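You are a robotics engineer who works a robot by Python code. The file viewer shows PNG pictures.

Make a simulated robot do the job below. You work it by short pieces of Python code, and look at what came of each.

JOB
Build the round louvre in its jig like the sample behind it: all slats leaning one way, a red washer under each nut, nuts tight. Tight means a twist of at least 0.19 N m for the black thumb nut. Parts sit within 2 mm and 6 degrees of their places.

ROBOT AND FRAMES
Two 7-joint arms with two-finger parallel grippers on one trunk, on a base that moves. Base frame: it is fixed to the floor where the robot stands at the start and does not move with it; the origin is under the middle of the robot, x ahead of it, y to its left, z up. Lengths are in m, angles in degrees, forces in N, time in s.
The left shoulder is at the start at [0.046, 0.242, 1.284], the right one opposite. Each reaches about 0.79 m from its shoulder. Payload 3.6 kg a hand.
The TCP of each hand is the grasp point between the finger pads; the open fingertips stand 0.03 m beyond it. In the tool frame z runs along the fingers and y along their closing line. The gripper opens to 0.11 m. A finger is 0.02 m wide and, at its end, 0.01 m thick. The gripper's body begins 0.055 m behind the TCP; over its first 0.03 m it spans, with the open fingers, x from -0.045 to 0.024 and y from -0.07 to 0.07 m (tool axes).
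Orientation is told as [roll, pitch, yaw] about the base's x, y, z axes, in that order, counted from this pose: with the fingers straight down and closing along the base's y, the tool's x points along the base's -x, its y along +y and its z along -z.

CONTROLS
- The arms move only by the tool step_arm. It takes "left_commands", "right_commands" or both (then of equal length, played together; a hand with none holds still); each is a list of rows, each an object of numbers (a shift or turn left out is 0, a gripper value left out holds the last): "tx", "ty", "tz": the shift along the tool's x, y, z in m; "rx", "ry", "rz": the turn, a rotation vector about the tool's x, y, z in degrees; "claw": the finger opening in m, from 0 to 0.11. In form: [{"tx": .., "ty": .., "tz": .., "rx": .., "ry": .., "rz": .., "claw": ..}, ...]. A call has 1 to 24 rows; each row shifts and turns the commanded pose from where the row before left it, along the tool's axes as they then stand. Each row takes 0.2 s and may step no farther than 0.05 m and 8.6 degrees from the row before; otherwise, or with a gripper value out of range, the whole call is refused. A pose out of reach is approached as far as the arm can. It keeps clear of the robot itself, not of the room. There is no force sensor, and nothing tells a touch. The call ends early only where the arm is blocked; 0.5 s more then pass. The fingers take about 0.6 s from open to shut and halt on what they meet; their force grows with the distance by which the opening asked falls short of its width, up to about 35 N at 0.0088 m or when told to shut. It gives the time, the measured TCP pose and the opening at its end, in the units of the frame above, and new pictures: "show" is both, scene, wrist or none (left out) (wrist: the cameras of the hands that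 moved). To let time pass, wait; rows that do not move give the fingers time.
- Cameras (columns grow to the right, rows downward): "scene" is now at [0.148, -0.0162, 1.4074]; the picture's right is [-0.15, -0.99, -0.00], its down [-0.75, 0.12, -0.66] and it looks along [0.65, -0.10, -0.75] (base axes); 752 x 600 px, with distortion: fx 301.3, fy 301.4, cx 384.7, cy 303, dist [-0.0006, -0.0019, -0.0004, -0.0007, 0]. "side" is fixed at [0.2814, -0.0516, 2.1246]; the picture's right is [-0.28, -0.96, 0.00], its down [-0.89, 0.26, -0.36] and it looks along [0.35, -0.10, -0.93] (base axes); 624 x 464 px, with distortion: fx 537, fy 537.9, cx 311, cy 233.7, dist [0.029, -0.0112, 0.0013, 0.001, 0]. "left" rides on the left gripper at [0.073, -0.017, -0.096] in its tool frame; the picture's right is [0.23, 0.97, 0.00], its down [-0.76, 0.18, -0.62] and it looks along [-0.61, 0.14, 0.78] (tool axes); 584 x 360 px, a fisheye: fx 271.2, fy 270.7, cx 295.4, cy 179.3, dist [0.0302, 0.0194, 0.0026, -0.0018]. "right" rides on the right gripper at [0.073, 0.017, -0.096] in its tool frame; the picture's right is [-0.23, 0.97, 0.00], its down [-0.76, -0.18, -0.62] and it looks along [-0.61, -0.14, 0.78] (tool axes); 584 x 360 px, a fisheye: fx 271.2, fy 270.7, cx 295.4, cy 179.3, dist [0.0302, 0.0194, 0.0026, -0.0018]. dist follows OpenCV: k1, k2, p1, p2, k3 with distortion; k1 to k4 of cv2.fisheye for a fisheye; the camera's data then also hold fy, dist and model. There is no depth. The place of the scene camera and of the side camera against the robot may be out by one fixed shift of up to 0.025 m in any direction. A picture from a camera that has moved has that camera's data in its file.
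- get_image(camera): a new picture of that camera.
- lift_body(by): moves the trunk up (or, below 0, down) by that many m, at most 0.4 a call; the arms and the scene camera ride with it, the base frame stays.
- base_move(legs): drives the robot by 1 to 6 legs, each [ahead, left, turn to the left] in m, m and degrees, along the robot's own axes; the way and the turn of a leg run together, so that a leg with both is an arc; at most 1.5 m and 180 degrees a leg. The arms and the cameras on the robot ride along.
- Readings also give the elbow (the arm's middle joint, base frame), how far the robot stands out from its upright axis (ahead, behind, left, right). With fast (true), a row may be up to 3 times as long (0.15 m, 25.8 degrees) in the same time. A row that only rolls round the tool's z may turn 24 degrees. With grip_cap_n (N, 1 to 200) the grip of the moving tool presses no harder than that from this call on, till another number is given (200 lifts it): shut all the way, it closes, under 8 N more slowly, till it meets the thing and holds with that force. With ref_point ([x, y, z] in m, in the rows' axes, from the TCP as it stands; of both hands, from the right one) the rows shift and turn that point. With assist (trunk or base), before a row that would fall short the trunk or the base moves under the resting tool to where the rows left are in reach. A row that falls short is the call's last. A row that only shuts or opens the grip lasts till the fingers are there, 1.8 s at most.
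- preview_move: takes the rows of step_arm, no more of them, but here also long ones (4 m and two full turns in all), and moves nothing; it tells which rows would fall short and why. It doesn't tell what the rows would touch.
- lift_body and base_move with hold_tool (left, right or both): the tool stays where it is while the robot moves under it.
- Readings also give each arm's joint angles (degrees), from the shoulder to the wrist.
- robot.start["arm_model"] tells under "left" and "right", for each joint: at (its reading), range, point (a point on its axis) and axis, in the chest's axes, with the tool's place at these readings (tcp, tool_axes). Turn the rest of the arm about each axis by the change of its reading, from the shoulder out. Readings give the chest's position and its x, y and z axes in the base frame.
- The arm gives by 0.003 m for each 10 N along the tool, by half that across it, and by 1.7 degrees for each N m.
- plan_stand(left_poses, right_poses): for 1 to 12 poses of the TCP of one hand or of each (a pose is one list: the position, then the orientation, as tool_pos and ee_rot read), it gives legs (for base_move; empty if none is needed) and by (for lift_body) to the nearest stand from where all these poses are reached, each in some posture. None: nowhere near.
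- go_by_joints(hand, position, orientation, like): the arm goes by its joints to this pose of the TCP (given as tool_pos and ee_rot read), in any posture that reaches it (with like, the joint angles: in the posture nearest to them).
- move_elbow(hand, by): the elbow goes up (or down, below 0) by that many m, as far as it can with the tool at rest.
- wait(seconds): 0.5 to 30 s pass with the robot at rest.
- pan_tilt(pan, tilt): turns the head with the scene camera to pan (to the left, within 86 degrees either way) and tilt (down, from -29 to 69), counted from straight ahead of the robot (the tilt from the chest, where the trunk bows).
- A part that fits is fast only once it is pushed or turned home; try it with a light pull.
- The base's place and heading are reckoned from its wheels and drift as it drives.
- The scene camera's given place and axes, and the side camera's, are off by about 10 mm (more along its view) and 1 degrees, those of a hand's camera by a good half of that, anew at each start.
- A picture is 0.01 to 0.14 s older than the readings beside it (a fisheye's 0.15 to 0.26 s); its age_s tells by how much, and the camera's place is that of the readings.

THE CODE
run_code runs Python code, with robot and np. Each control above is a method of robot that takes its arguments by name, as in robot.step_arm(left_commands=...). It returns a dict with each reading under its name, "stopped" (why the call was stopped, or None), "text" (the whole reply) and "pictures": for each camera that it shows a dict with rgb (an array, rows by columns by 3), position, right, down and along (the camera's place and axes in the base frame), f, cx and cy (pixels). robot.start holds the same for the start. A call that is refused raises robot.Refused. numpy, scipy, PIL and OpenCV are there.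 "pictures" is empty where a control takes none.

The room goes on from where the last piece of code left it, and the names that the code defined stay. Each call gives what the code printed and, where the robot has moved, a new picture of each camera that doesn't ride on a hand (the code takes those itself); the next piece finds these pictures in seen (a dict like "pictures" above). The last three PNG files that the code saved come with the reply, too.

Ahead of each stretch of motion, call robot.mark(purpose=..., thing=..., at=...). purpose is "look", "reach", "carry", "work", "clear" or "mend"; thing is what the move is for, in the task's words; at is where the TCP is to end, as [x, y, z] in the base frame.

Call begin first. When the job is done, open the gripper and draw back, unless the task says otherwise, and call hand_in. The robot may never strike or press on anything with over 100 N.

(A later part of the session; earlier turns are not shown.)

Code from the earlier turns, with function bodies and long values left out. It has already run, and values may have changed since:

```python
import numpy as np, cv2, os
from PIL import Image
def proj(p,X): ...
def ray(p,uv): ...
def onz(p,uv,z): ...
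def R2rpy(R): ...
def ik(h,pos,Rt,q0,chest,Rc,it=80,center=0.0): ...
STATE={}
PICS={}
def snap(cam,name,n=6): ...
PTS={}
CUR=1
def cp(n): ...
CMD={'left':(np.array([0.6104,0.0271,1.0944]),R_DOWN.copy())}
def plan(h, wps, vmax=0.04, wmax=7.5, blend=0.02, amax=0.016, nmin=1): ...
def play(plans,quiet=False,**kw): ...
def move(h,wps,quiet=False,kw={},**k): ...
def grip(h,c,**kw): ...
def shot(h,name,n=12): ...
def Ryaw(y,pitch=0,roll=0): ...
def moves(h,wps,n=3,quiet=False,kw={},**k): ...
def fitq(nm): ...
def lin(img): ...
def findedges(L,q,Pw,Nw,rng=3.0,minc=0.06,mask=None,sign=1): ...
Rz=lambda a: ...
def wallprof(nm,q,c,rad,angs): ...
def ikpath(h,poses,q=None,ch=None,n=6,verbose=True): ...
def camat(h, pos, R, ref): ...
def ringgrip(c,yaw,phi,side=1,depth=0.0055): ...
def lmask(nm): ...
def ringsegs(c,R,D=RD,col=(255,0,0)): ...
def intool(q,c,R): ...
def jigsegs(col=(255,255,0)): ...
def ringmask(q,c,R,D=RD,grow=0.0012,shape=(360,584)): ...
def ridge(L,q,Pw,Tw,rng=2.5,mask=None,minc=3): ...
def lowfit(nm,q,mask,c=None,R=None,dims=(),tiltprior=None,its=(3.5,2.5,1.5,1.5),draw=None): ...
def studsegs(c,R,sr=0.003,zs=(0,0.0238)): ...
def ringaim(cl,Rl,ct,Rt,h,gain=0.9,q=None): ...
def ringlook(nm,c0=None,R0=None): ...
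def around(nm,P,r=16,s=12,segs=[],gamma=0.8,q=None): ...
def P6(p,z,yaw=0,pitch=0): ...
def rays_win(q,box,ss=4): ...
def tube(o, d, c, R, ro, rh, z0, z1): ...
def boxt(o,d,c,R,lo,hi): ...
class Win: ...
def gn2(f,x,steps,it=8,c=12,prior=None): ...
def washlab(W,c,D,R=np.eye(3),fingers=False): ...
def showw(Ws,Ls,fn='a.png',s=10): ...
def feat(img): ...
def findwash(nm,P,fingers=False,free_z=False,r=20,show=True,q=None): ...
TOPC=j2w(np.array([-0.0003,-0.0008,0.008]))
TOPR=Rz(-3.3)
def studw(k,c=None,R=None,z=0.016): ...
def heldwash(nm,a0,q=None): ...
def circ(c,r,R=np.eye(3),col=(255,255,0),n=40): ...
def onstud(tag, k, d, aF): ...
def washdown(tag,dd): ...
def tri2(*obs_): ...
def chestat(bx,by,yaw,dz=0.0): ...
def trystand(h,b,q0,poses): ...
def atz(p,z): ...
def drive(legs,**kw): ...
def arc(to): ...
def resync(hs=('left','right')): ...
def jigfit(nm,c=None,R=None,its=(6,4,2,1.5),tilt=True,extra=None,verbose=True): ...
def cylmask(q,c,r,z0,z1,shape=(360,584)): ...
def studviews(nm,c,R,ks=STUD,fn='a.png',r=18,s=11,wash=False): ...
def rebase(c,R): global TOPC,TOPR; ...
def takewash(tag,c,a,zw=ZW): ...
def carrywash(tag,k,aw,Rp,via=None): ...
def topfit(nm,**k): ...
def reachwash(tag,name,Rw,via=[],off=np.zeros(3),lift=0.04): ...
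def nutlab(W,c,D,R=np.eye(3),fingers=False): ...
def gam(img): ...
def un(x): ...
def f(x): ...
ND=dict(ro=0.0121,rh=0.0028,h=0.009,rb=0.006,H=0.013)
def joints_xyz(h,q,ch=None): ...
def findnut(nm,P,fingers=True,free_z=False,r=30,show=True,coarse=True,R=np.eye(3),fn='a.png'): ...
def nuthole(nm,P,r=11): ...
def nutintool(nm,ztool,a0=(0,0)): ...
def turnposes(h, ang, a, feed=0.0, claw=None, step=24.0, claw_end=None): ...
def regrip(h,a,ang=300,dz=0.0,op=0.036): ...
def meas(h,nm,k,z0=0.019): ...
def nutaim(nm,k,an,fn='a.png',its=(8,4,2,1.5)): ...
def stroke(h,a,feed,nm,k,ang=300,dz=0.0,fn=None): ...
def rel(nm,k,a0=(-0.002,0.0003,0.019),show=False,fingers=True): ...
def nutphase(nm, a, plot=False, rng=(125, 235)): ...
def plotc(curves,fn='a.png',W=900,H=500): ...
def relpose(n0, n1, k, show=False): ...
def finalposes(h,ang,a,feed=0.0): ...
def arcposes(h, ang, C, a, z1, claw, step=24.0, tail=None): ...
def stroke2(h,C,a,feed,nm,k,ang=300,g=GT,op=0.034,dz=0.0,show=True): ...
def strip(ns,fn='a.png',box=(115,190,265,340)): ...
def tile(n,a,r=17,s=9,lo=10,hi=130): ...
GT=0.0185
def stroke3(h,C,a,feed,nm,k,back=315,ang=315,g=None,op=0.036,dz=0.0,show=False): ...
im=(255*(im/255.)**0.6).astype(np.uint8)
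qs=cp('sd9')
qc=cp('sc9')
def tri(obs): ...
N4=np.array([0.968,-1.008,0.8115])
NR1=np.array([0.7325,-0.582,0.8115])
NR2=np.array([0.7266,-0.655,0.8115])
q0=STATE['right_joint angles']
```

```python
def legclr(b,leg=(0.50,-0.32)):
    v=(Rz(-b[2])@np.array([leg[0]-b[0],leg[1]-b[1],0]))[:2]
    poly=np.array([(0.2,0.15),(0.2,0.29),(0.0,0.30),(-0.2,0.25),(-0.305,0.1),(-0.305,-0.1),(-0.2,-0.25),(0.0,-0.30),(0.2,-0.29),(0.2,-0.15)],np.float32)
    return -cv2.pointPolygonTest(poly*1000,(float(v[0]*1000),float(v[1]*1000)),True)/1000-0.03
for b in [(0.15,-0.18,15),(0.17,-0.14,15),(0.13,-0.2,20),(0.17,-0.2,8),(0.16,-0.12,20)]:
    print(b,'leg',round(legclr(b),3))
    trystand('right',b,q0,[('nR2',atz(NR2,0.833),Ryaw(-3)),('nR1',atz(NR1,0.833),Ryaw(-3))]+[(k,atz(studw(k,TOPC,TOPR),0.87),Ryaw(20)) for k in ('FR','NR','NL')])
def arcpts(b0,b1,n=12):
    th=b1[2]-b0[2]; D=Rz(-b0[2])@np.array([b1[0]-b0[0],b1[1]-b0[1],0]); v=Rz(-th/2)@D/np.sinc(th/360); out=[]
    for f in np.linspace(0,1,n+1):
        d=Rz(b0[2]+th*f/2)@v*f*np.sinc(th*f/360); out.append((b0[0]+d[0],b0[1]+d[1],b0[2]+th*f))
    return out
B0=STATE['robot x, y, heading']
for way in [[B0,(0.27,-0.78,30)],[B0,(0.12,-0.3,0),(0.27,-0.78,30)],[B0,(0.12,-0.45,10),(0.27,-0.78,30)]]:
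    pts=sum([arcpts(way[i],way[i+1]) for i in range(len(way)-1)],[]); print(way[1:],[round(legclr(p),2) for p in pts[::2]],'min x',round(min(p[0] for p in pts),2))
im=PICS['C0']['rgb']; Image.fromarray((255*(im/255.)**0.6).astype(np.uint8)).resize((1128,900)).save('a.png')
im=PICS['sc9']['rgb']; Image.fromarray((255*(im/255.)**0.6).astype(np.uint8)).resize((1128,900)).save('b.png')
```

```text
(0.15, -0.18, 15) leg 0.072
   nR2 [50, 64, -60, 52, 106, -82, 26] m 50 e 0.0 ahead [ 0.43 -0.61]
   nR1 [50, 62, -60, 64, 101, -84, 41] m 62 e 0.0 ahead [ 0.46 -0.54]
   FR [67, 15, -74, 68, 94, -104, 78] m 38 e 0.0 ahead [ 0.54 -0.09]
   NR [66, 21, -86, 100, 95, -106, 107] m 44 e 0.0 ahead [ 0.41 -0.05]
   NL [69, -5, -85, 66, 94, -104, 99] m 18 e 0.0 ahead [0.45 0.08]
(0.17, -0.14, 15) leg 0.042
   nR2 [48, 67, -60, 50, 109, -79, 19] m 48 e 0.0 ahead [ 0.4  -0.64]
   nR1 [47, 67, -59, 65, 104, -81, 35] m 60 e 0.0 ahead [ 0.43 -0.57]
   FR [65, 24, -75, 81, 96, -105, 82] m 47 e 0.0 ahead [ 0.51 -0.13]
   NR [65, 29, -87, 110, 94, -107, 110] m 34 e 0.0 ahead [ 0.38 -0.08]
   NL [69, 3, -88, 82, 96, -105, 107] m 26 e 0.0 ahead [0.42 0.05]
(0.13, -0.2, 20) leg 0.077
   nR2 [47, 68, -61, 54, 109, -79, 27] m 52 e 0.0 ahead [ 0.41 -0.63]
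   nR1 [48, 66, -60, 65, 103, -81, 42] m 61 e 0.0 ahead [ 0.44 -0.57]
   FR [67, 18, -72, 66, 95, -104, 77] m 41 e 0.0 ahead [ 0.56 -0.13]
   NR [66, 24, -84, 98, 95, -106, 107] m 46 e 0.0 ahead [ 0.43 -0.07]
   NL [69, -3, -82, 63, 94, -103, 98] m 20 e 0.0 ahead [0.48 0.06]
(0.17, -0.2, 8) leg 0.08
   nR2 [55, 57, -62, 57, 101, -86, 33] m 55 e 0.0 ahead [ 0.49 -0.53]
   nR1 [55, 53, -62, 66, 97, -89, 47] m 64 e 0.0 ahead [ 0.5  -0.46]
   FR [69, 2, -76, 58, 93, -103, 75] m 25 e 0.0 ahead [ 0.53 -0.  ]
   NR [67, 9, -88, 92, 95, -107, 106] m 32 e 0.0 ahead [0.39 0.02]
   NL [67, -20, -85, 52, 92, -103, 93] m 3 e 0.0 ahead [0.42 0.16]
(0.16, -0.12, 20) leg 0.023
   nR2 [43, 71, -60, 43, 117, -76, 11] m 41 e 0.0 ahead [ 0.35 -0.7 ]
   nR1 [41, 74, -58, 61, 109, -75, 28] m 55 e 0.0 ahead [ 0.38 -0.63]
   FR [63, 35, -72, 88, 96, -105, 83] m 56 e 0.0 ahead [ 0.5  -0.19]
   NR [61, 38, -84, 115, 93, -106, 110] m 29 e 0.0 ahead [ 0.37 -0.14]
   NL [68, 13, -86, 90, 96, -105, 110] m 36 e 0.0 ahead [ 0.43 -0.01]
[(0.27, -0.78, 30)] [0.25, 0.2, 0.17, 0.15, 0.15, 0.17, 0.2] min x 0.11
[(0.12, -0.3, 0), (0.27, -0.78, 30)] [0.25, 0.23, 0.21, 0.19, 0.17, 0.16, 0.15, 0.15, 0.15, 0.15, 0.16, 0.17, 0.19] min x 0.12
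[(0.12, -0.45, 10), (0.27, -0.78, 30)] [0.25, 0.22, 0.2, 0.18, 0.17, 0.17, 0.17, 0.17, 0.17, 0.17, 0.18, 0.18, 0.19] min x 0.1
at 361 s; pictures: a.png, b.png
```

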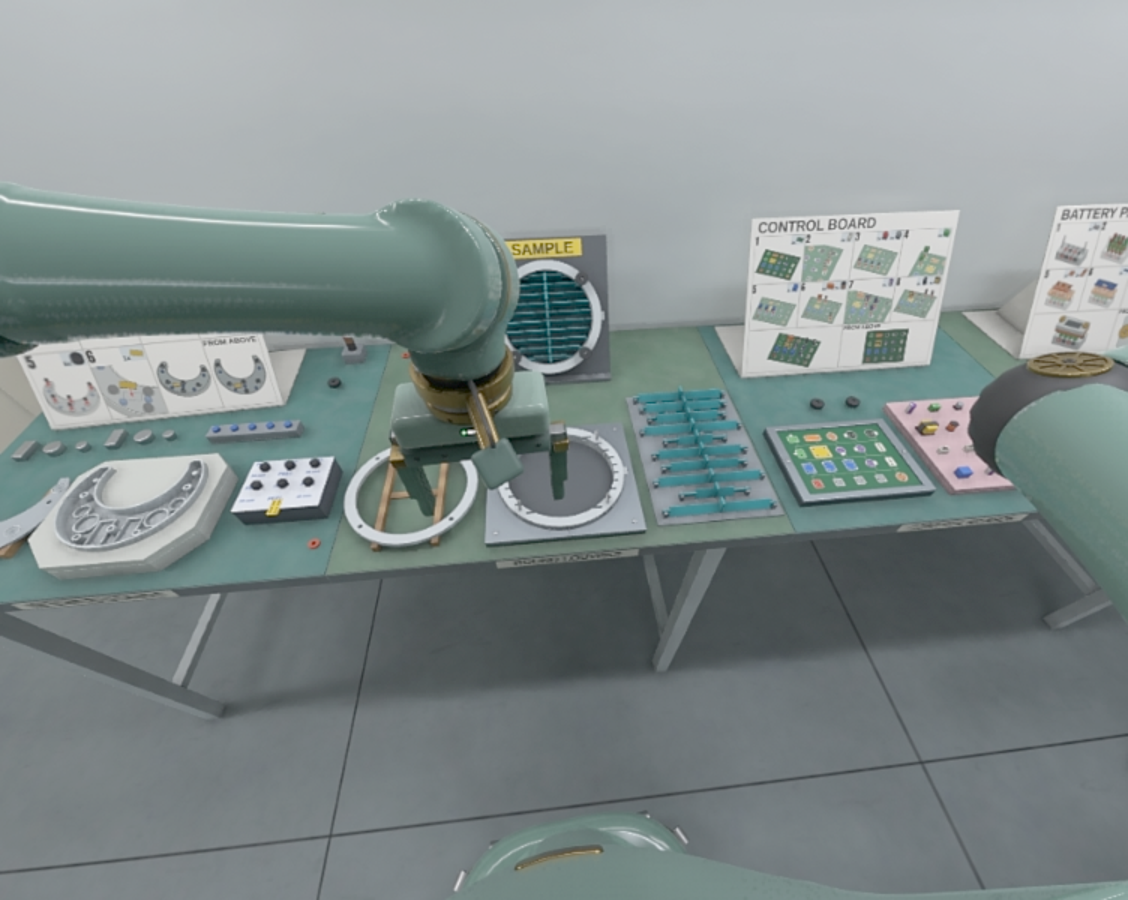

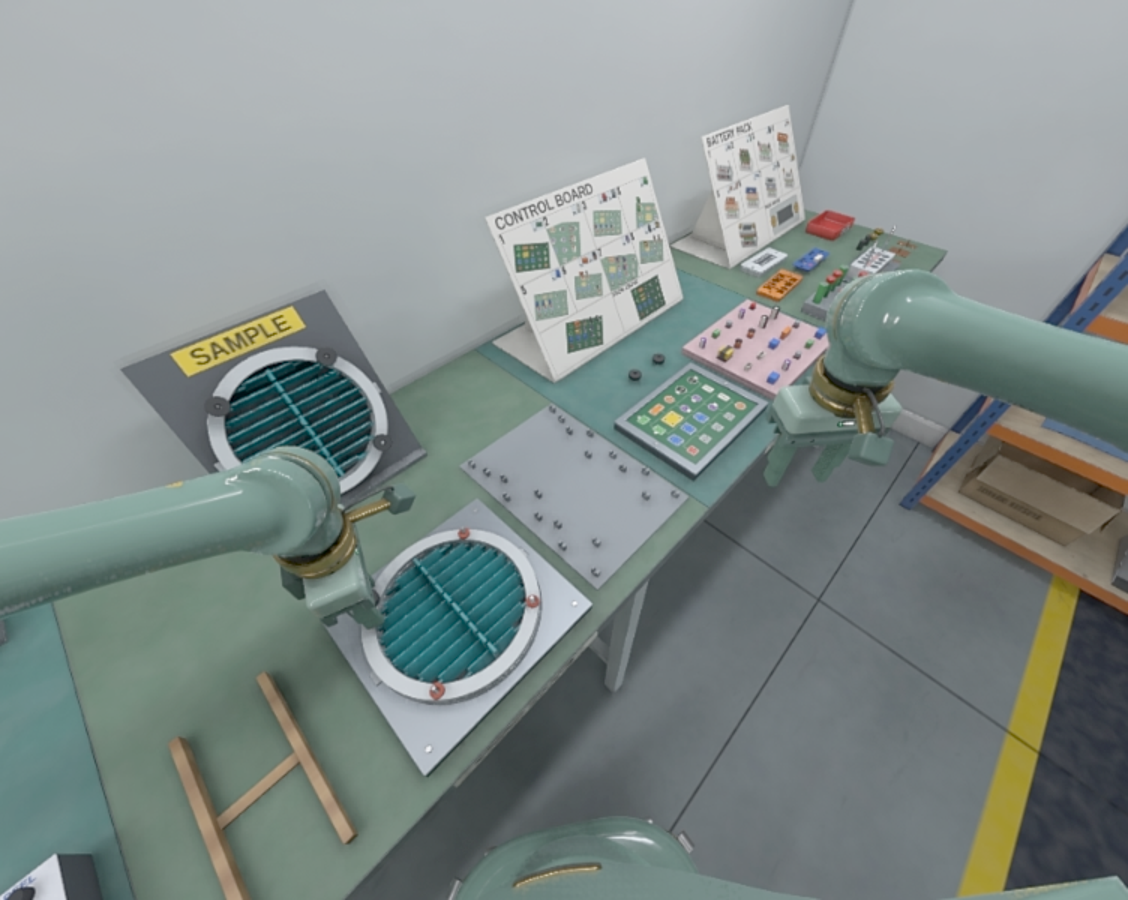

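```python
def rob2w(b,v): return np.array([b[0],b[1],0])+Rz(b[2])@np.array(v,float)
def segd(p0,p1,q0_,q1_):
    t=np.linspace(0,1,40)[:,None]; A=p0+(p1-p0)*t; B=np.array(q0_)+(np.array(q1_)-np.array(q0_))*t
    return np.linalg.norm(A[:,None]-B[None],axis=2).min()
E1=((0.8226,-0.893,0.80),(0.974,-0.90,1.06)); E2=((0.814,-1.107,0.80),(0.966,-1.115,1.06))
for b in [(0.27,-0.78,30),(0.26,-0.74,30),(0.26,-0.72,25)]:
    ch=chestat(*b); q=np.array(q0,float)
    for P,R in [(rob2w(b,(0.36,-0.42,0.96)),Ryaw(-3)),((0.937,-1.008,0.93),Ryaw(-3,-15)),((0.9625,-1.008,0.833),Ryaw(-3,-15))]:
        q,e=ik('right',np.array(P),R,q,*ch,it=200,center=0.02); q,e=ik('right',np.array(P),R,q,*ch); J=joints_xyz('right',q,ch)
        print(b,np.round(P,3),np.round(q).astype(int),'elbow',np.round(J[3],2),'wrist',np.round(J[5],3),'forearm-edges',round(segd(J[3],J[5],*E1),3),round(segd(J[3],J[5],*E2),3))
D=(0.26,-0.76,30); Cs=(0.14,-0.19,18)
print([round(legclr(p),2) for p in arcpts(B0,D)],[round(legclr(p),2) for p in arcpts(D,Cs)])
print('right hand along',[np.round(rob2w(p,(0.36,-0.42,0))[:2],2).tolist() for p in arcpts(B0,D,6)])
print('left hand along',[np.round(rob2w(p,(0.36,0.36,0))[:2],2).tolist() for p in arcpts(B0,D,6)])
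PL=rob2w(B0,(0.36,0.36,0.98)); PR=rob2w(B0,(0.36,-0.42,0.96))
ikpath('left',[(atz(CMD['left'][0],0.91),CMD['left'][1]),(PL,Ryaw(150))]); ikpath('right',[(PR,Ryaw(B0[2]-33))])
print('shelf leg',onz(qc,np.array([[905/1.5,503/1.5]]),0))
```

```text
(0.27, -0.78, 30) [ 0.792 -0.964  0.96 ] [ 62  86 -70 118 109 -93  94] elbow [ 0.64 -1.2   1.21] wrist [ 0.792 -0.964  1.15 ] forearm-edges 0.213 0.247
(0.27, -0.78, 30) [ 0.937 -1.008  0.93 ] [ 59  77 -67  91  92 -78  72] elbow [ 0.66 -1.17  1.19] wrist [ 0.888 -1.005  1.113] forearm-edges 0.146 0.145
(0.27, -0.78, 30) [ 0.962 -1.008  0.833] [ 52  66 -67  72  85 -65  61] elbow [ 0.68 -1.13  1.13] wrist [ 0.913 -1.005  1.016] forearm-edges 0.111 0.107
(0.26, -0.74, 30) [ 0.782 -0.924  0.96 ] [ 62  86 -70 118 109 -93  94] elbow [ 0.63 -1.16  1.21] wrist [ 0.782 -0.924  1.15 ] forearm-edges 0.213 0.277
(0.26, -0.74, 30) [ 0.937 -1.008  0.93 ] [ 58  80 -67  86  95 -74  63] elbow [ 0.65 -1.14  1.19] wrist [ 0.888 -1.005  1.113] forearm-edges 0.146 0.145
(0.26, -0.74, 30) [ 0.962 -1.008  0.833] [ 51  67 -67  66  90 -62  52] elbow [ 0.67 -1.1   1.14] wrist [ 0.913 -1.005  1.016] forearm-edges 0.111 0.11
(0.26, -0.72, 25) [ 0.764 -0.949  0.96 ] [ 61  86 -70 118 109 -93  89] elbow [ 0.59 -1.17  1.21] wrist [ 0.764 -0.948  1.15 ] forearm-edges 0.232 0.275
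(0.26, -0.72, 25) [ 0.937 -1.008  0.93 ] [ 60  73 -65  81  94 -79  60] elbow [ 0.63 -1.13  1.17] wrist [ 0.888 -1.005  1.113] forearm-edges 0.146 0.145
(0.26, -0.72, 25) [ 0.962 -1.008  0.833] [ 54  59 -64  60  88 -66  47] elbow [ 0.65 -1.08  1.12] wrist [ 0.913 -1.005  1.016] forearm-edges 0.111 0.11
[0.25, 0.23, 0.21, 0.19, 0.17, 0.16, 0.16, 0.15, 0.15, 0.16, 0.17, 0.18, 0.2] [0.2, 0.18, 0.17, 0.16, 0.14, 0.13, 0.12, 0.11, 0.1, 0.09, 0.09, 0.08, 0.07]
right hand along [[0.25, -0.42], [0.29, -0.55], [0.35, -0.67], [0.43, -0.77], [0.54, -0.85], [0.65, -0.91], [0.78, -0.94]]
left hand along [[0.75, 0.17], [0.66, 0.14], [0.58, 0.08], [0.5, 0.01], [0.45, -0.07], [0.41, -0.17], [0.39, -0.27]]
left [0.701 0.01  0.91 ] [  79.   46.  -94.  111.  102.  -95. -156.] margin 14 err 0.08
left [0.755 0.173 0.98 ] [ 89.  80. -95. 125. 111. -97. -94.] margin 19 err 0.01
right [ 0.251 -0.423  0.96 ] [ 63.  86. -72. 118. 109. -93.  94.] margin 26 err 0.0
shelf leg [[ 0.093  -1.4958 -0.    ]]
at 361 s; pictures: none, as the robot has not moved
```

```python
robot.mark(purpose='clear',thing='black thumb nut on the far left stud',at=[float(v) for v in PL])
pl=plan('left',[(atz(CMD['left'][0],0.915),None,0.045,0.025),(PL,Ryaw(150),0.05)],blend=0.025)
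pr=plan('right',[(PR,Ryaw(B0[2]-33),0.05)],nmin=len(pl))
play({'left':pl,'right':pr})
robot.mark(purpose='reach',thing='black thumb nut between the signs',at=[0.9625,-1.008,0.833])
r=drive([arc(D)]); resync()
print(STATE['stands out'])
```

```text
left t 364.6 cmd [0.7548 0.1729 0.98  ] [  0.   0. 150.] err mm [ 0.5  2.6 -2.3] deg [-0.41 -0.11 -0.1 ] open 0.0496 q [86.0, 80.2, -92.5, 125.7, 110.3, -96.4, -94.6]
right t 364.6 cmd [ 0.2514 -0.4229  0.96  ] [  0.    0.  -73.2] err mm [-0.9 -0.2 -0.1] deg [ 0.32 -0.01 -0.1 ] open 0.0505 q [63.1, 86.3, -71.8, 118.4, 109.2, -93.2, 93.8]
base [ 0.2687 -0.742  28.5   ] stopped None
left t 370.3 cmd [ 0.4133 -0.2538  0.98  ] [   0.     0.  -141.3] err mm [-2.9 -4.  -2.1] deg [-0.05 -0.42 -0.3 ] open 0.0496 q [86.0, 80.2, -92.6, 125.6, 110.3, -96.4, -94.7]
right t 370.3 cmd [ 0.7855 -0.9393  0.96  ] [ 0.   0.  -4.5] err mm [-3.1 -4.6  0.2] deg [ 0.02  0.3  -0.1 ] open 0.0505 q [63.1, 86.2, -71.8, 118.4, 109.2, -93.3, 93.7]
[0.453, 0.314, 0.611, 0.616]
at 370 s; pictures: scene, side
```

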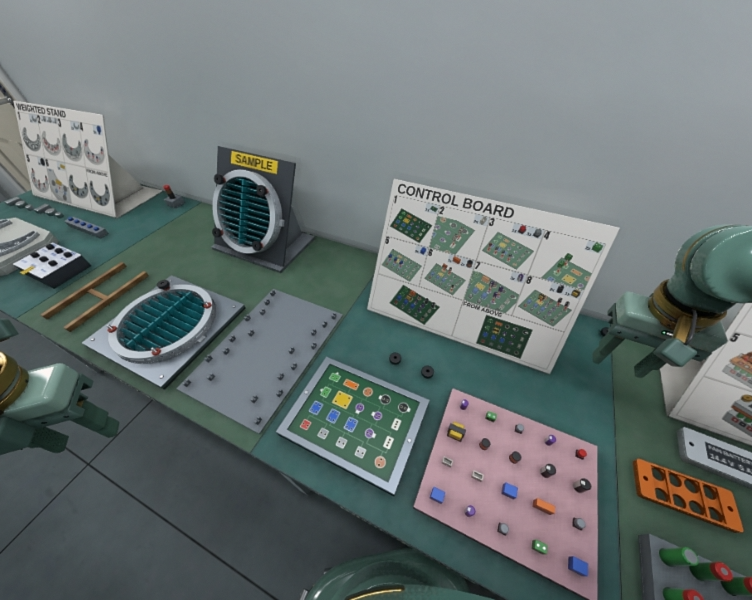

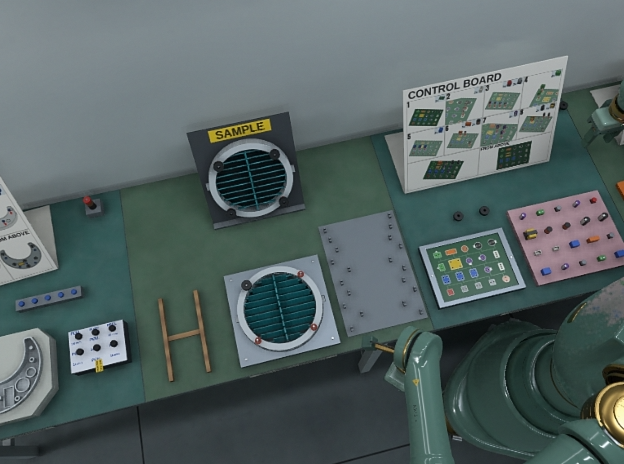

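```python
snap('scene','scD',12); PICS['scD']['stand']=CUR
shot('right','r4a')
im=PICS['r4a']['rgb']; Image.fromarray((255*(im/255.)**0.6).astype(np.uint8)).resize((1168,720),Image.BICUBIC).save('a.png')
im=PICS['scD']['rgb'][200:460,500:752]; Image.fromarray((255*(im/255.)**0.6).astype(np.uint8)).resize((252*4,260*4),Image.BICUBIC).save('b.png')
q=cp('scD'); print(proj(q,np.array([N4,NR1,NR2,E1[0],E1[1],E2[0]])))
q=cp('r4a'); print(proj(q,np.array([N4,E1[0],E2[0]])))
```

```text
[[605.103  329.6638]
 [393.4699 359.9552]
 [426.6975 373.0529]
 [549.1144 371.307 ]
 [615.0209 225.1534]
 [667.8825 409.1668]]
[[291.0398 223.4705]
 [353.3267  96.6548]
 [171.3711 146.1394]]
at 370 s; pictures: a.png, b.png
```

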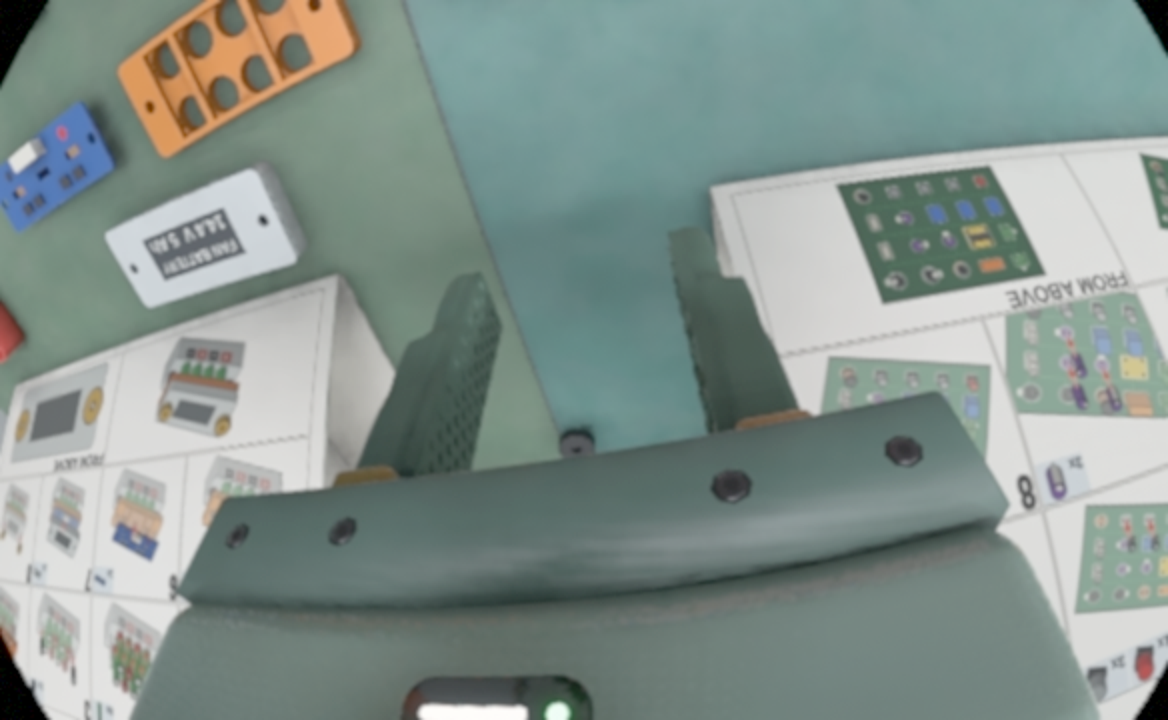

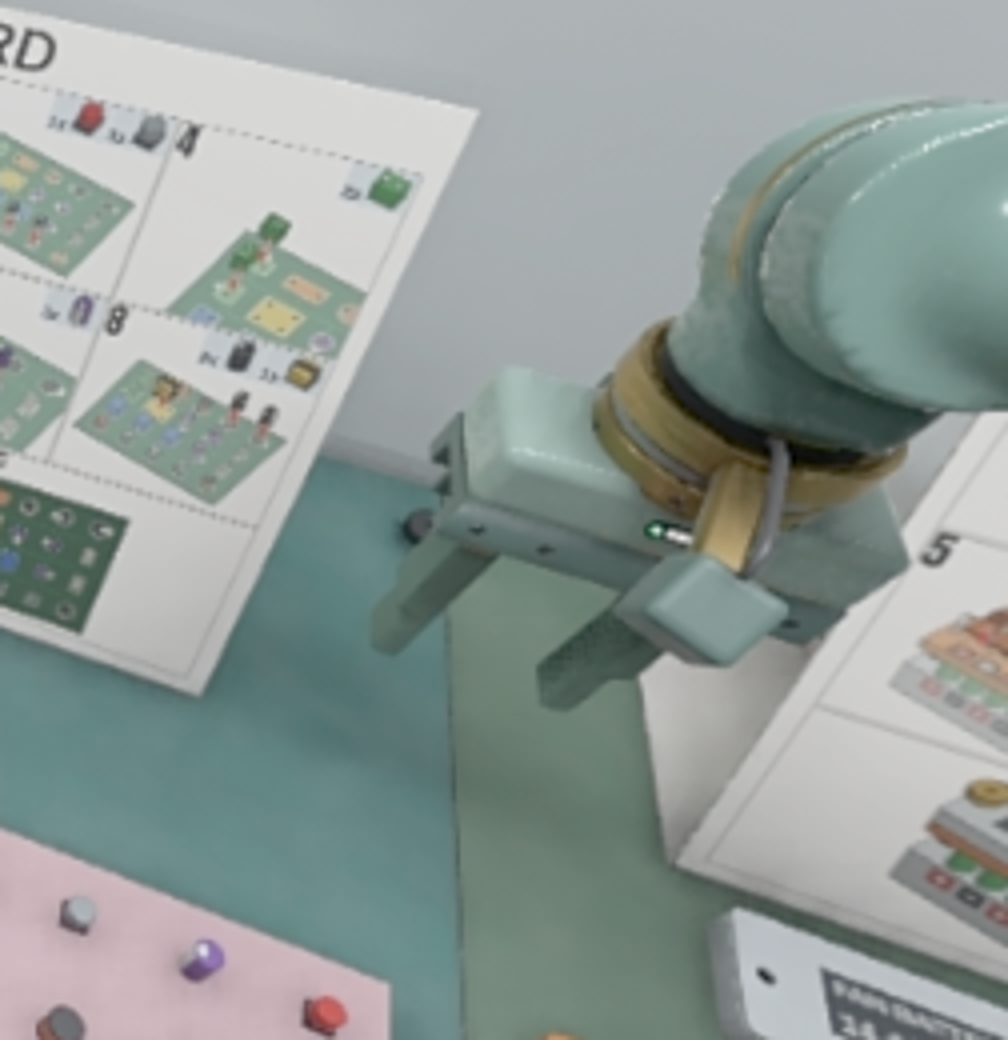

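```python
q=cp('r4a'); qd=cp('scD')
print('hand: nut',onz(q,np.array([[288.3,221.8]]),0.8115),'corners',onz(q,np.array([[355.8,93.3],[168.8,138.3]]),0.7995))
sp=lambda X,Y:[500+(X+.5)/4-.5,200+(Y+.5)/4-.5]
print('scene: nut',onz(qd,np.array([sp(421,524)]),0.8115),'corners',onz(qd,np.array([sp(203,696),sp(673,865)]),0.7995),'back edge',onz(qd,np.array([sp(325,457),sp(425,487)]),0.7985),'top',[np.round(np.asarray(onz(qd,np.array([sp(480,111)]),z)).ravel(),3) for z in (1.05,1.06,1.07)])
print('tri nut',tri([(q,(288.3,221.8)),(qd,sp(421,524))]),tri([(q,(355.8,93.3)),(qd,sp(203,696))]),tri([(q,(168.8,138.3)),(qd,sp(673,865))]))
# width of the gripper housing
tp,tR=q['T']
for n,u in [('housing corner L',(470,392)),('front L',(505,372)),('front R',(890,490)),('low R',(905,565)),('slide L',(440,525))]:
    d=np.asarray(ray(qd,np.array([sp(*u)]))).reshape(3); o=tR.T@(qd['position']-tp); d=tR.T@d
    print(n,[np.round((o+d*(x-o[0])/d[0])*1000).tolist() for x in (0.024,-0.01)])
```

```text
hand: nut [[ 0.9638 -1.0104  0.8115]] corners [[ 0.8199 -0.8897  0.7995]
 [ 0.8037 -1.1045  0.7995]]
scene: nut [[ 0.9649 -1.0072  0.8115]] corners [[ 0.8182 -0.8957  0.7995]
 [ 0.7996 -1.1043  0.7995]] back edge [[ 1.0129 -0.9659  0.7985]
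 [ 1.0082 -1.0203  0.7985]] top [array([ 0.987, -0.914,  1.05 ]), array([ 0.969, -0.907,  1.06 ]), array([ 0.951, -0.899,  1.07 ])]
tri nut (array([ 0.9795, -1.0162,  0.7963]), [0.3, 0.3]) (array([ 0.8144, -0.8917,  0.808 ]), [2.1, 2.1]) (array([ 0.8082, -1.1139,  0.7867]), [0.1, 0.1])
housing corner L [[24.0, 75.0, -117.0], [-10.0, 59.0, -90.0]]
front L [[24.0, 71.0, -128.0], [-10.0, 55.0, -103.0]]
front R [[24.0, -33.0, -124.0], [-10.0, -58.0, -97.0]]
low R [[24.0, -54.0, -98.0], [-10.0, -82.0, -69.0]]
slide L [[24.0, 53.0, -57.0], [-10.0, 36.0, -25.0]]
at 370 s; pictures: none, as the robot has not moved
```

```python
h='right'
N4=np.array([0.965,-1.009,0.8115]); R4=Ryaw(-3.5,-15)
G4=N4-R4[:,2]*0.0245
robot.mark(purpose='reach',thing='black thumb nut between the signs',at=[float(v) for v in G4])
moves(h,[((0.85,-1.003,0.93),Ryaw(-3.5,-10),0.046),(G4-R4[:,2]*0.05,R4,0.042,0.03)],n=3,blend=0.04)
shot(h,'r4b')
c4,a4=findnut('r4b',N4,free_z=False)
c4z,a4z=findnut('r4b',c4,free_z=True,show=False,coarse=False)
im=PICS['r4b']['rgb']; Image.fromarray((255*(im/255.)**0.6).astype(np.uint8)).resize((1168,720),Image.BICUBIC).save('b.png')
```

```text
right t 372.5 cmd [ 0.9458 -1.0078  0.8835] [ -0.  -15.   -3.5] err mm [-0.8 -0.4 -1.2] deg [0.11 0.29 0.13] open 0.043 q [57.6, 73.4, -71.4, 80.5, 90.8, -69.0, 62.0]
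r4b nut [ 0.9625 -1.0104  0.8115] in tool [ 0.99 -1.28 72.9 ] rms 11.9
r4b nut [ 0.9563 -1.0087  0.8204] in tool [ 4.88  0.   62.69] rms 11.8
at 373 s; pictures: scene, side, a.png, b.png
```

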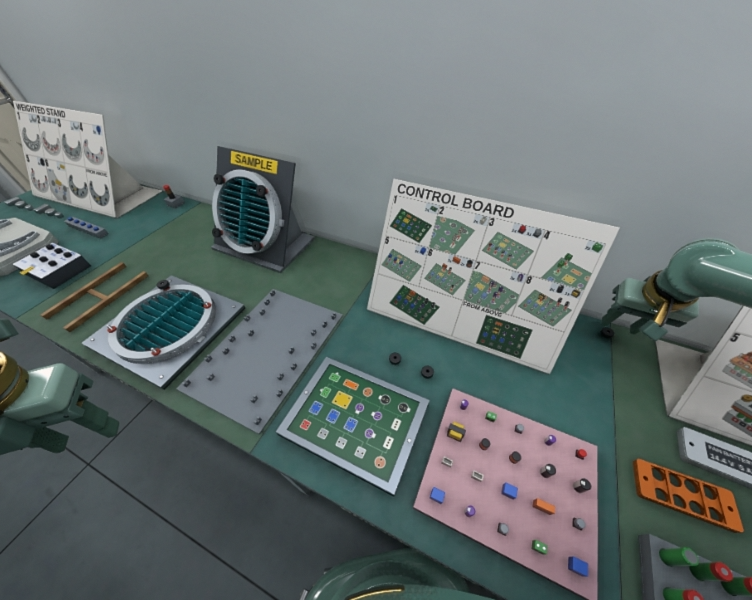

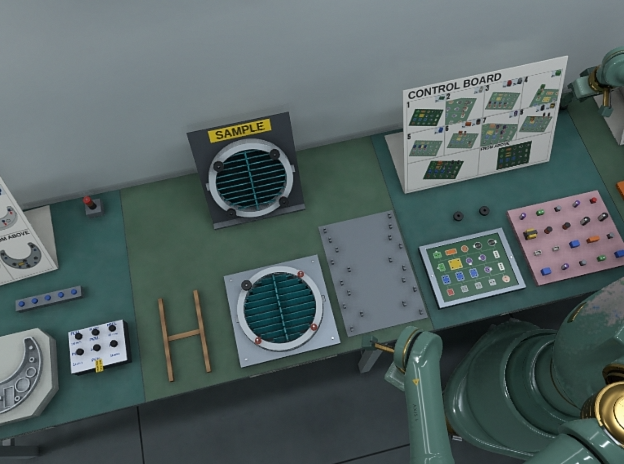

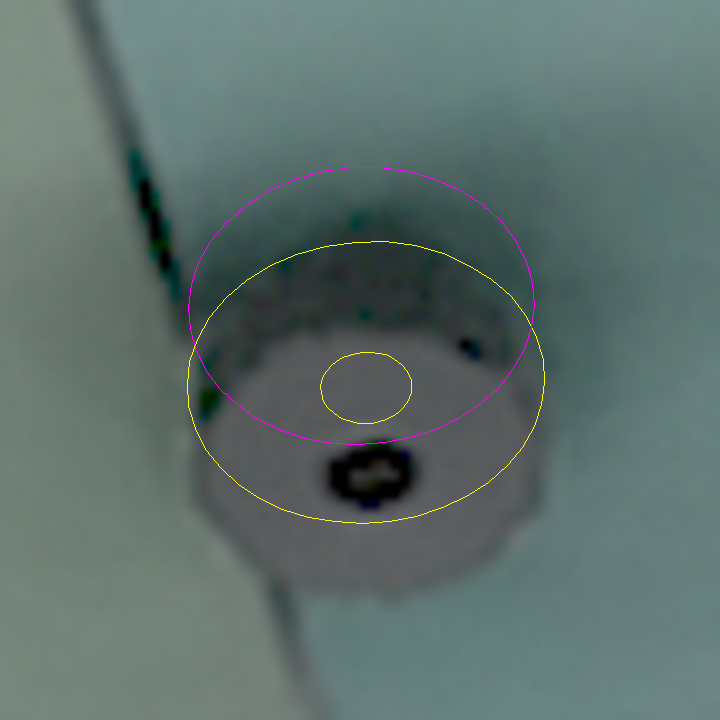

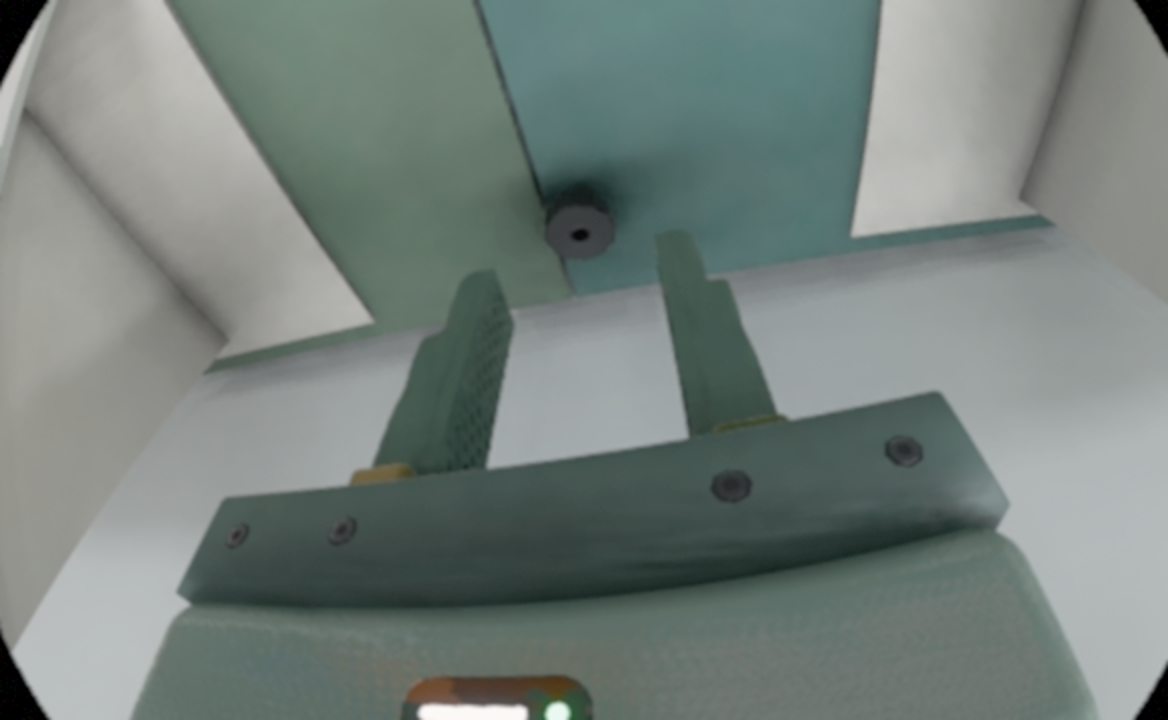

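```python
q=cp('r4b'); tp,tR=q['T']
P0=np.asarray(onz(q,np.array([[289.75,117.25]]),0.8115)).ravel(); u,ar=nuthole('r4b',P0,r=11); print(P0,u,ar)
def hole2(nm,u0,r=6.5):
    L=PICS[nm]['rgb'].astype(float).mean(2); u=np.array(u0,float); R_=int(r+3)
    for it in range(4):
        x0,y0=int(round(u[0]))-R_,int(round(u[1]))-R_; A=L[y0:y0+2*R_+1,x0:x0+2*R_+1]; yy,xx=np.mgrid[y0:y0+2*R_+1,x0:x0+2*R_+1]
        rr=np.hypot(xx-u[0],(yy-u[1])*1.15); bg=np.median(A[(rr>r)&(rr<r+2.5)])
        w=np.clip((bg*0.85-A)/(bg*0.4),0,1)*(rr<r+0.5); u=np.array([(w*xx).sum(),(w*yy).sum()])/w.sum()
    return u
u=hole2('r4b',(289.75,117.25)); P1=np.asarray(onz(q,u[None],0.8115)).ravel(); print(u,P1,tR.T@(P1-tp))
ua=hole2('r4a',(288.3,221.8),3); print(ua,tri([(cp('r4a'),ua),(q,u)]))
print('wall foot',onz(q,np.array([[575/2,296/2],[852/2,250/2],[380/2,335/2]]),0.7985))
print('sign bases',onz(q,np.array([[852/2,237/2],[373/2,321/2]]),0.8015))
Image.fromarray(around('r4b',P1-[0,0,0.003],r=30,s=12,segs=[circ(P1,ND['ro']),circ(P1,ND['rh']),circ(P1-[0,0,ND['h']],ND['ro'],col=(255,0,255))],gamma=0.45)).save('a.png')
```

```text
[ 0.9703 -1.0123  0.8115] [289.6491 117.0092] 46.64790764790765
[289.6505 117.001 ] [ 0.97   -1.0123  0.8115] [-0.0064 -0.0028  0.0748]
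[288.017  224.6393] (array([ 0.9707, -1.0129,  0.8102]), [0.4, 0.4])
wall foot [[ 1.0125 -1.0268  0.7985]
 [ 1.0221 -0.9052  0.7985]
 [ 1.0053 -1.121   0.7985]]
sign bases [[ 1.0112 -0.9072  0.8015]
 [ 0.9929 -1.116   0.8015]]
at 373 s; pictures: a.png
```

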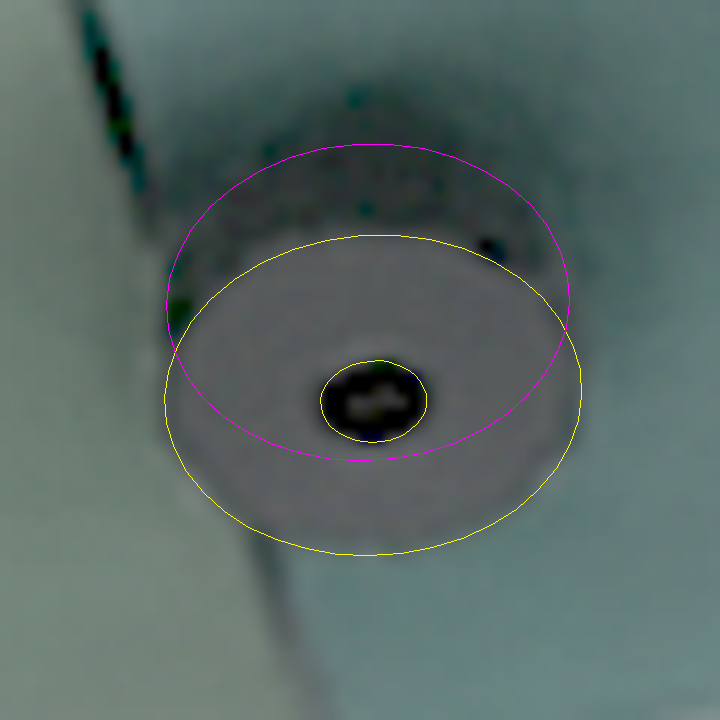

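```python
N4=P1.copy(); R4=Ryaw(-4,-15)
def tocmd(h,nm,target):
    # command that brings the camera-frame TCP to target
    q=cp(nm); tp,tR=q['T']; return PICS[nm]['cmd'][0]+(np.array(target)-tp)
G4=N4-R4[:,2]*0.0245
moves(h,[(tocmd(h,'r4b',G4-R4[:,2]*0.012),R4,0.04,0.025)],n=3)
shot(h,'r4c'); q=cp('r4c'); tp,tR=q['T']
u=hole2('r4c',proj(q,N4[None])[0],8.5); P2=np.asarray(onz(q,u[None],0.8115)).ravel(); print(u,P2,np.round(tR.T@(P2-tp)*1000,1),tri([(cp('r4b'),hole2('r4b',(289.75,117.25))),(q,u)]))
Image.fromarray(around('r4c',P2-[0,0,0.003],r=60,s=6,segs=[circ(P2,ND['ro']),circ(P2,ND['rh']),circ(P2-[0,0,ND['h']],ND['ro'],col=(255,0,255))],gamma=0.45)).save('a.png')
```

```text
right t 373.8 cmd [ 0.9613 -1.0113  0.848 ] [  0. -15.  -4.] err mm [-0.3 -0.9 -2.2] deg [0.21 0.29 0.25] open 0.0404 q [55.6, 67.6, -71.3, 70.3, 90.0, -64.6, 56.4]
[289.2313 134.617 ] [ 0.9699 -1.0125  0.8115] [ 0.5 -0.3 35.9] (array([ 0.9699, -1.0124,  0.8116]), [0.1, 0.1])
at 374 s; pictures: scene, side, a.png
```

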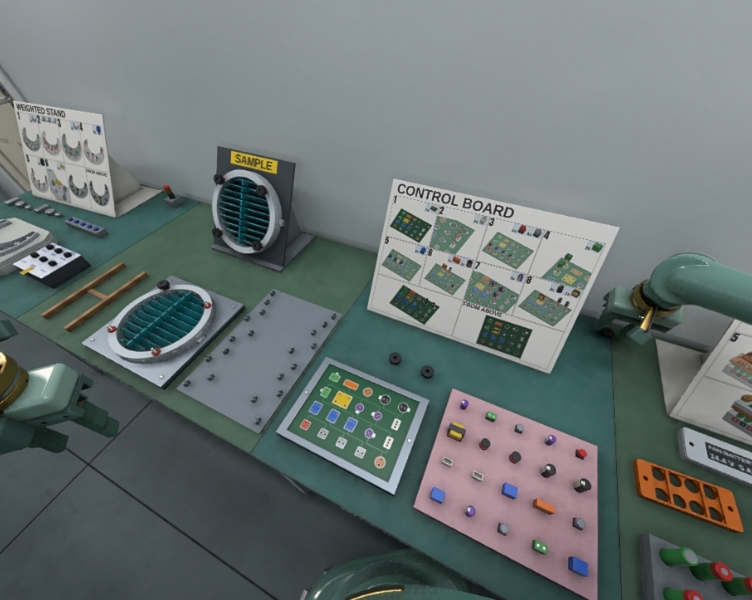

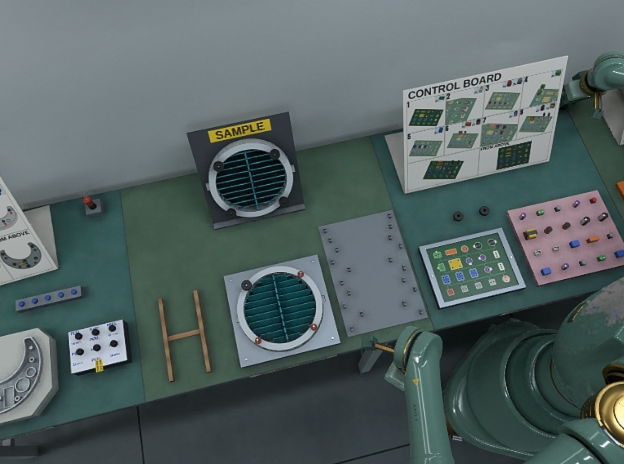

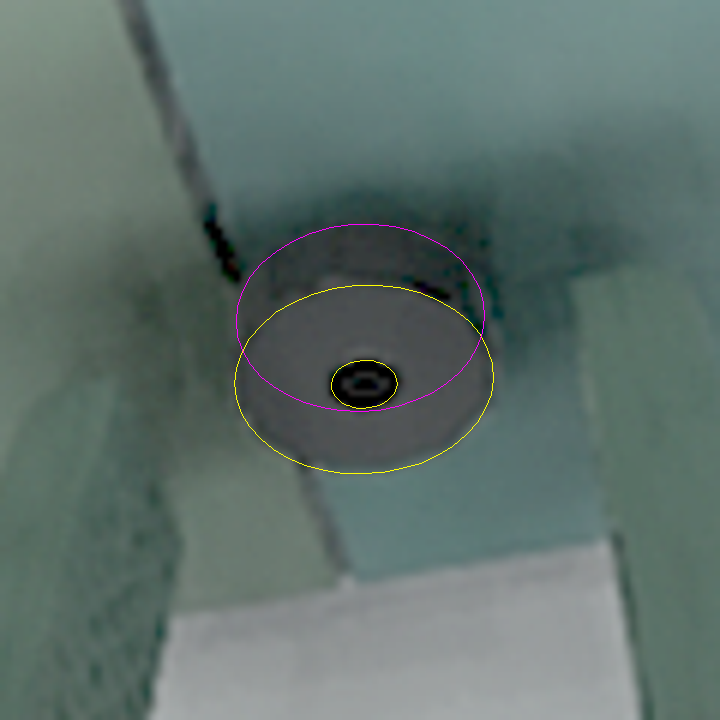

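```python
p,R=CMD[h]
moves(h,[(p+R@np.array([0.0,-0.0003,0.0116]),R,0.034,0.01)],n=2,quiet=True)
shot(h,'r4d')
grip(h,GT); shot(h,'r4e')
for n in ('r4d','r4e'):
    q=cp(n); tp,tR=q['T']; u=hole2(n,proj(q,P2[None])[0],8.5); P3=np.asarray(onz(q,u[None],0.8115)).ravel(); a4=tR.T@(P3-tp); print(n,u,P3,np.round(a4*1000,1))
Image.fromarray(around('r4e',P3-[0,0,0.003],r=60,s=6,segs=[circ(P3,ND['ro']),circ(P3,ND['rh']),circ(P3-[0,0,ND['h']],ND['ro'],col=(255,0,255))],gamma=0.45)).save('a.png')
```

```text
right t 375.4 cmd [ 0.9643 -1.0118  0.8368] [  0. -15.  -4.] err mm [-1.5  0.4 -0.9] deg [0.12 0.39 0.23] open 0.0243 q [55.0, 66.0, -71.3, 67.6, 89.7, -63.3, 54.8]
r4d [289.819  145.1922] [ 0.9701 -1.0116  0.8115] [-0.1  0.1 25.1]
r4e [288.298  145.3126] [ 0.9696 -1.0126  0.8115] [-0.1 -0.7 25.1]
at 375 s; pictures: scene, side, a.png
```

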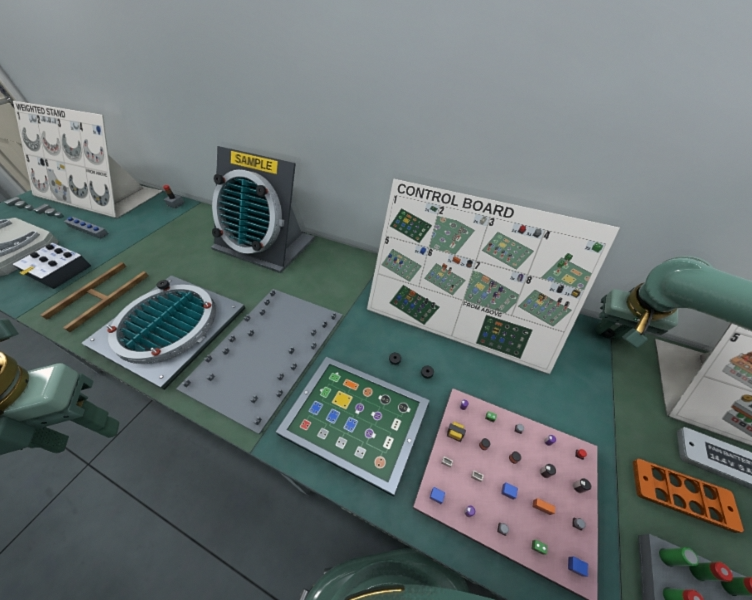

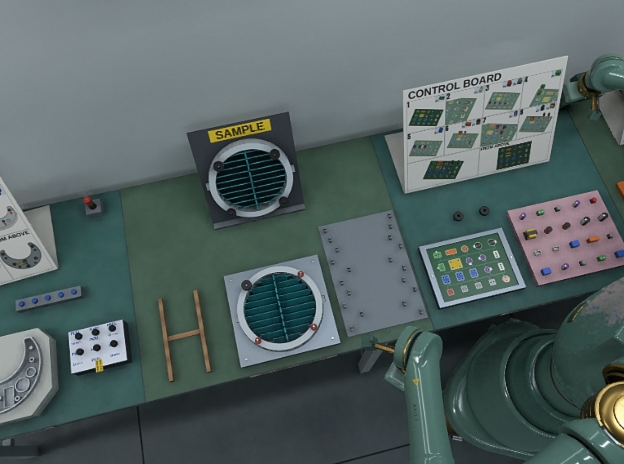

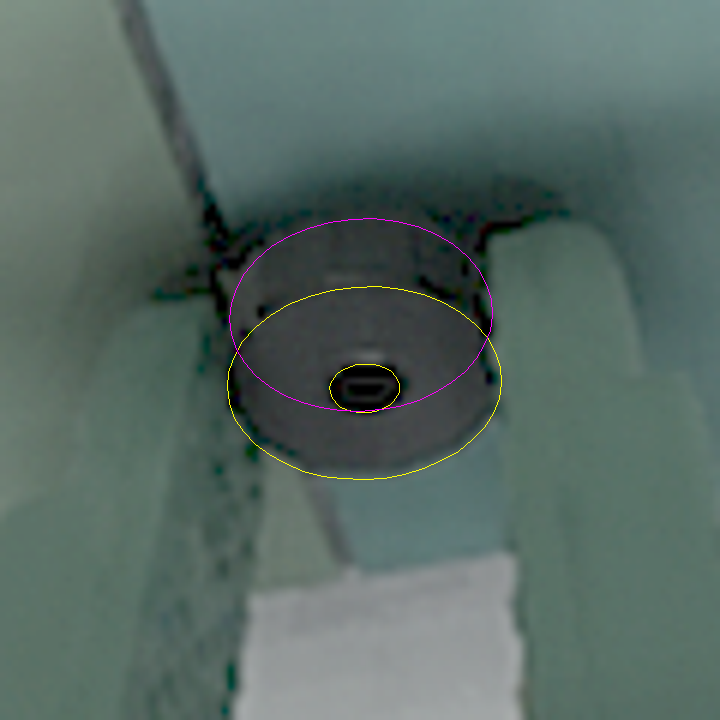

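```python
p,R=CMD[h]; Bn=STATE['robot x, y, heading']
robot.mark(purpose='carry',thing='black thumb nut to the near right stud',at=[float(v) for v in atz(studw('NR',TOPC,TOPR),0.875)])
move(h,[(p+np.array([-0.010,0,0.045]),R,None,0.025),((0.86,-1.005,0.925),R),(rob2w(Bn,(0.36,-0.40,0.95)),R)],blend=0.04)
print([round(legclr(p_),2) for p_ in arcpts(Bn,Cs)])
r=drive([arc(Cs)]); resync()
shot(h,'r4f'); print(STATE['stands out'])
im=PICS['r4f']['rgb']; Image.fromarray((255*(im/255.)**0.6).astype(np.uint8)).resize((1168,720),Image.BICUBIC).save('a.png')
```

```text
right t 377.8 cmd [ 0.7758 -0.9215  0.95  ] [  0. -15.  -4.] err mm [0.2 0.  1.6] deg [0.12 0.29 0.23] open 0.0243 q [54.7, 86.0, -68.6, 129.8, 85.7, -87.7, 106.9]
[0.17, 0.16, 0.15, 0.14, 0.13, 0.12, 0.11, 0.1, 0.1, 0.09, 0.08, 0.08, 0.07]
base [ 0.1412 -0.1906 17.9   ] stopped None
left t 381.4 cmd [0.3696 0.2591 0.9779] [   0.     0.  -152.2] err mm [4.2 0.2 0.5] deg [-0.04 -0.36 -0.1 ] open 0.0496 q [86.0, 80.2, -92.5, 125.6, 110.3, -96.4, -94.7]
right t 381.4 cmd [ 0.6067 -0.4606  0.95  ] [  0.  -15.  -14.6] err mm [ 3.1 -1.9  0.2] deg [0.19 0.36 0.13] open 0.0243 q [54.7, 86.0, -68.6, 129.7, 85.7, -87.7, 106.8]
[0.453, 0.32, 0.61, 0.619]
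at 381 s; pictures: scene, side, a.png
```

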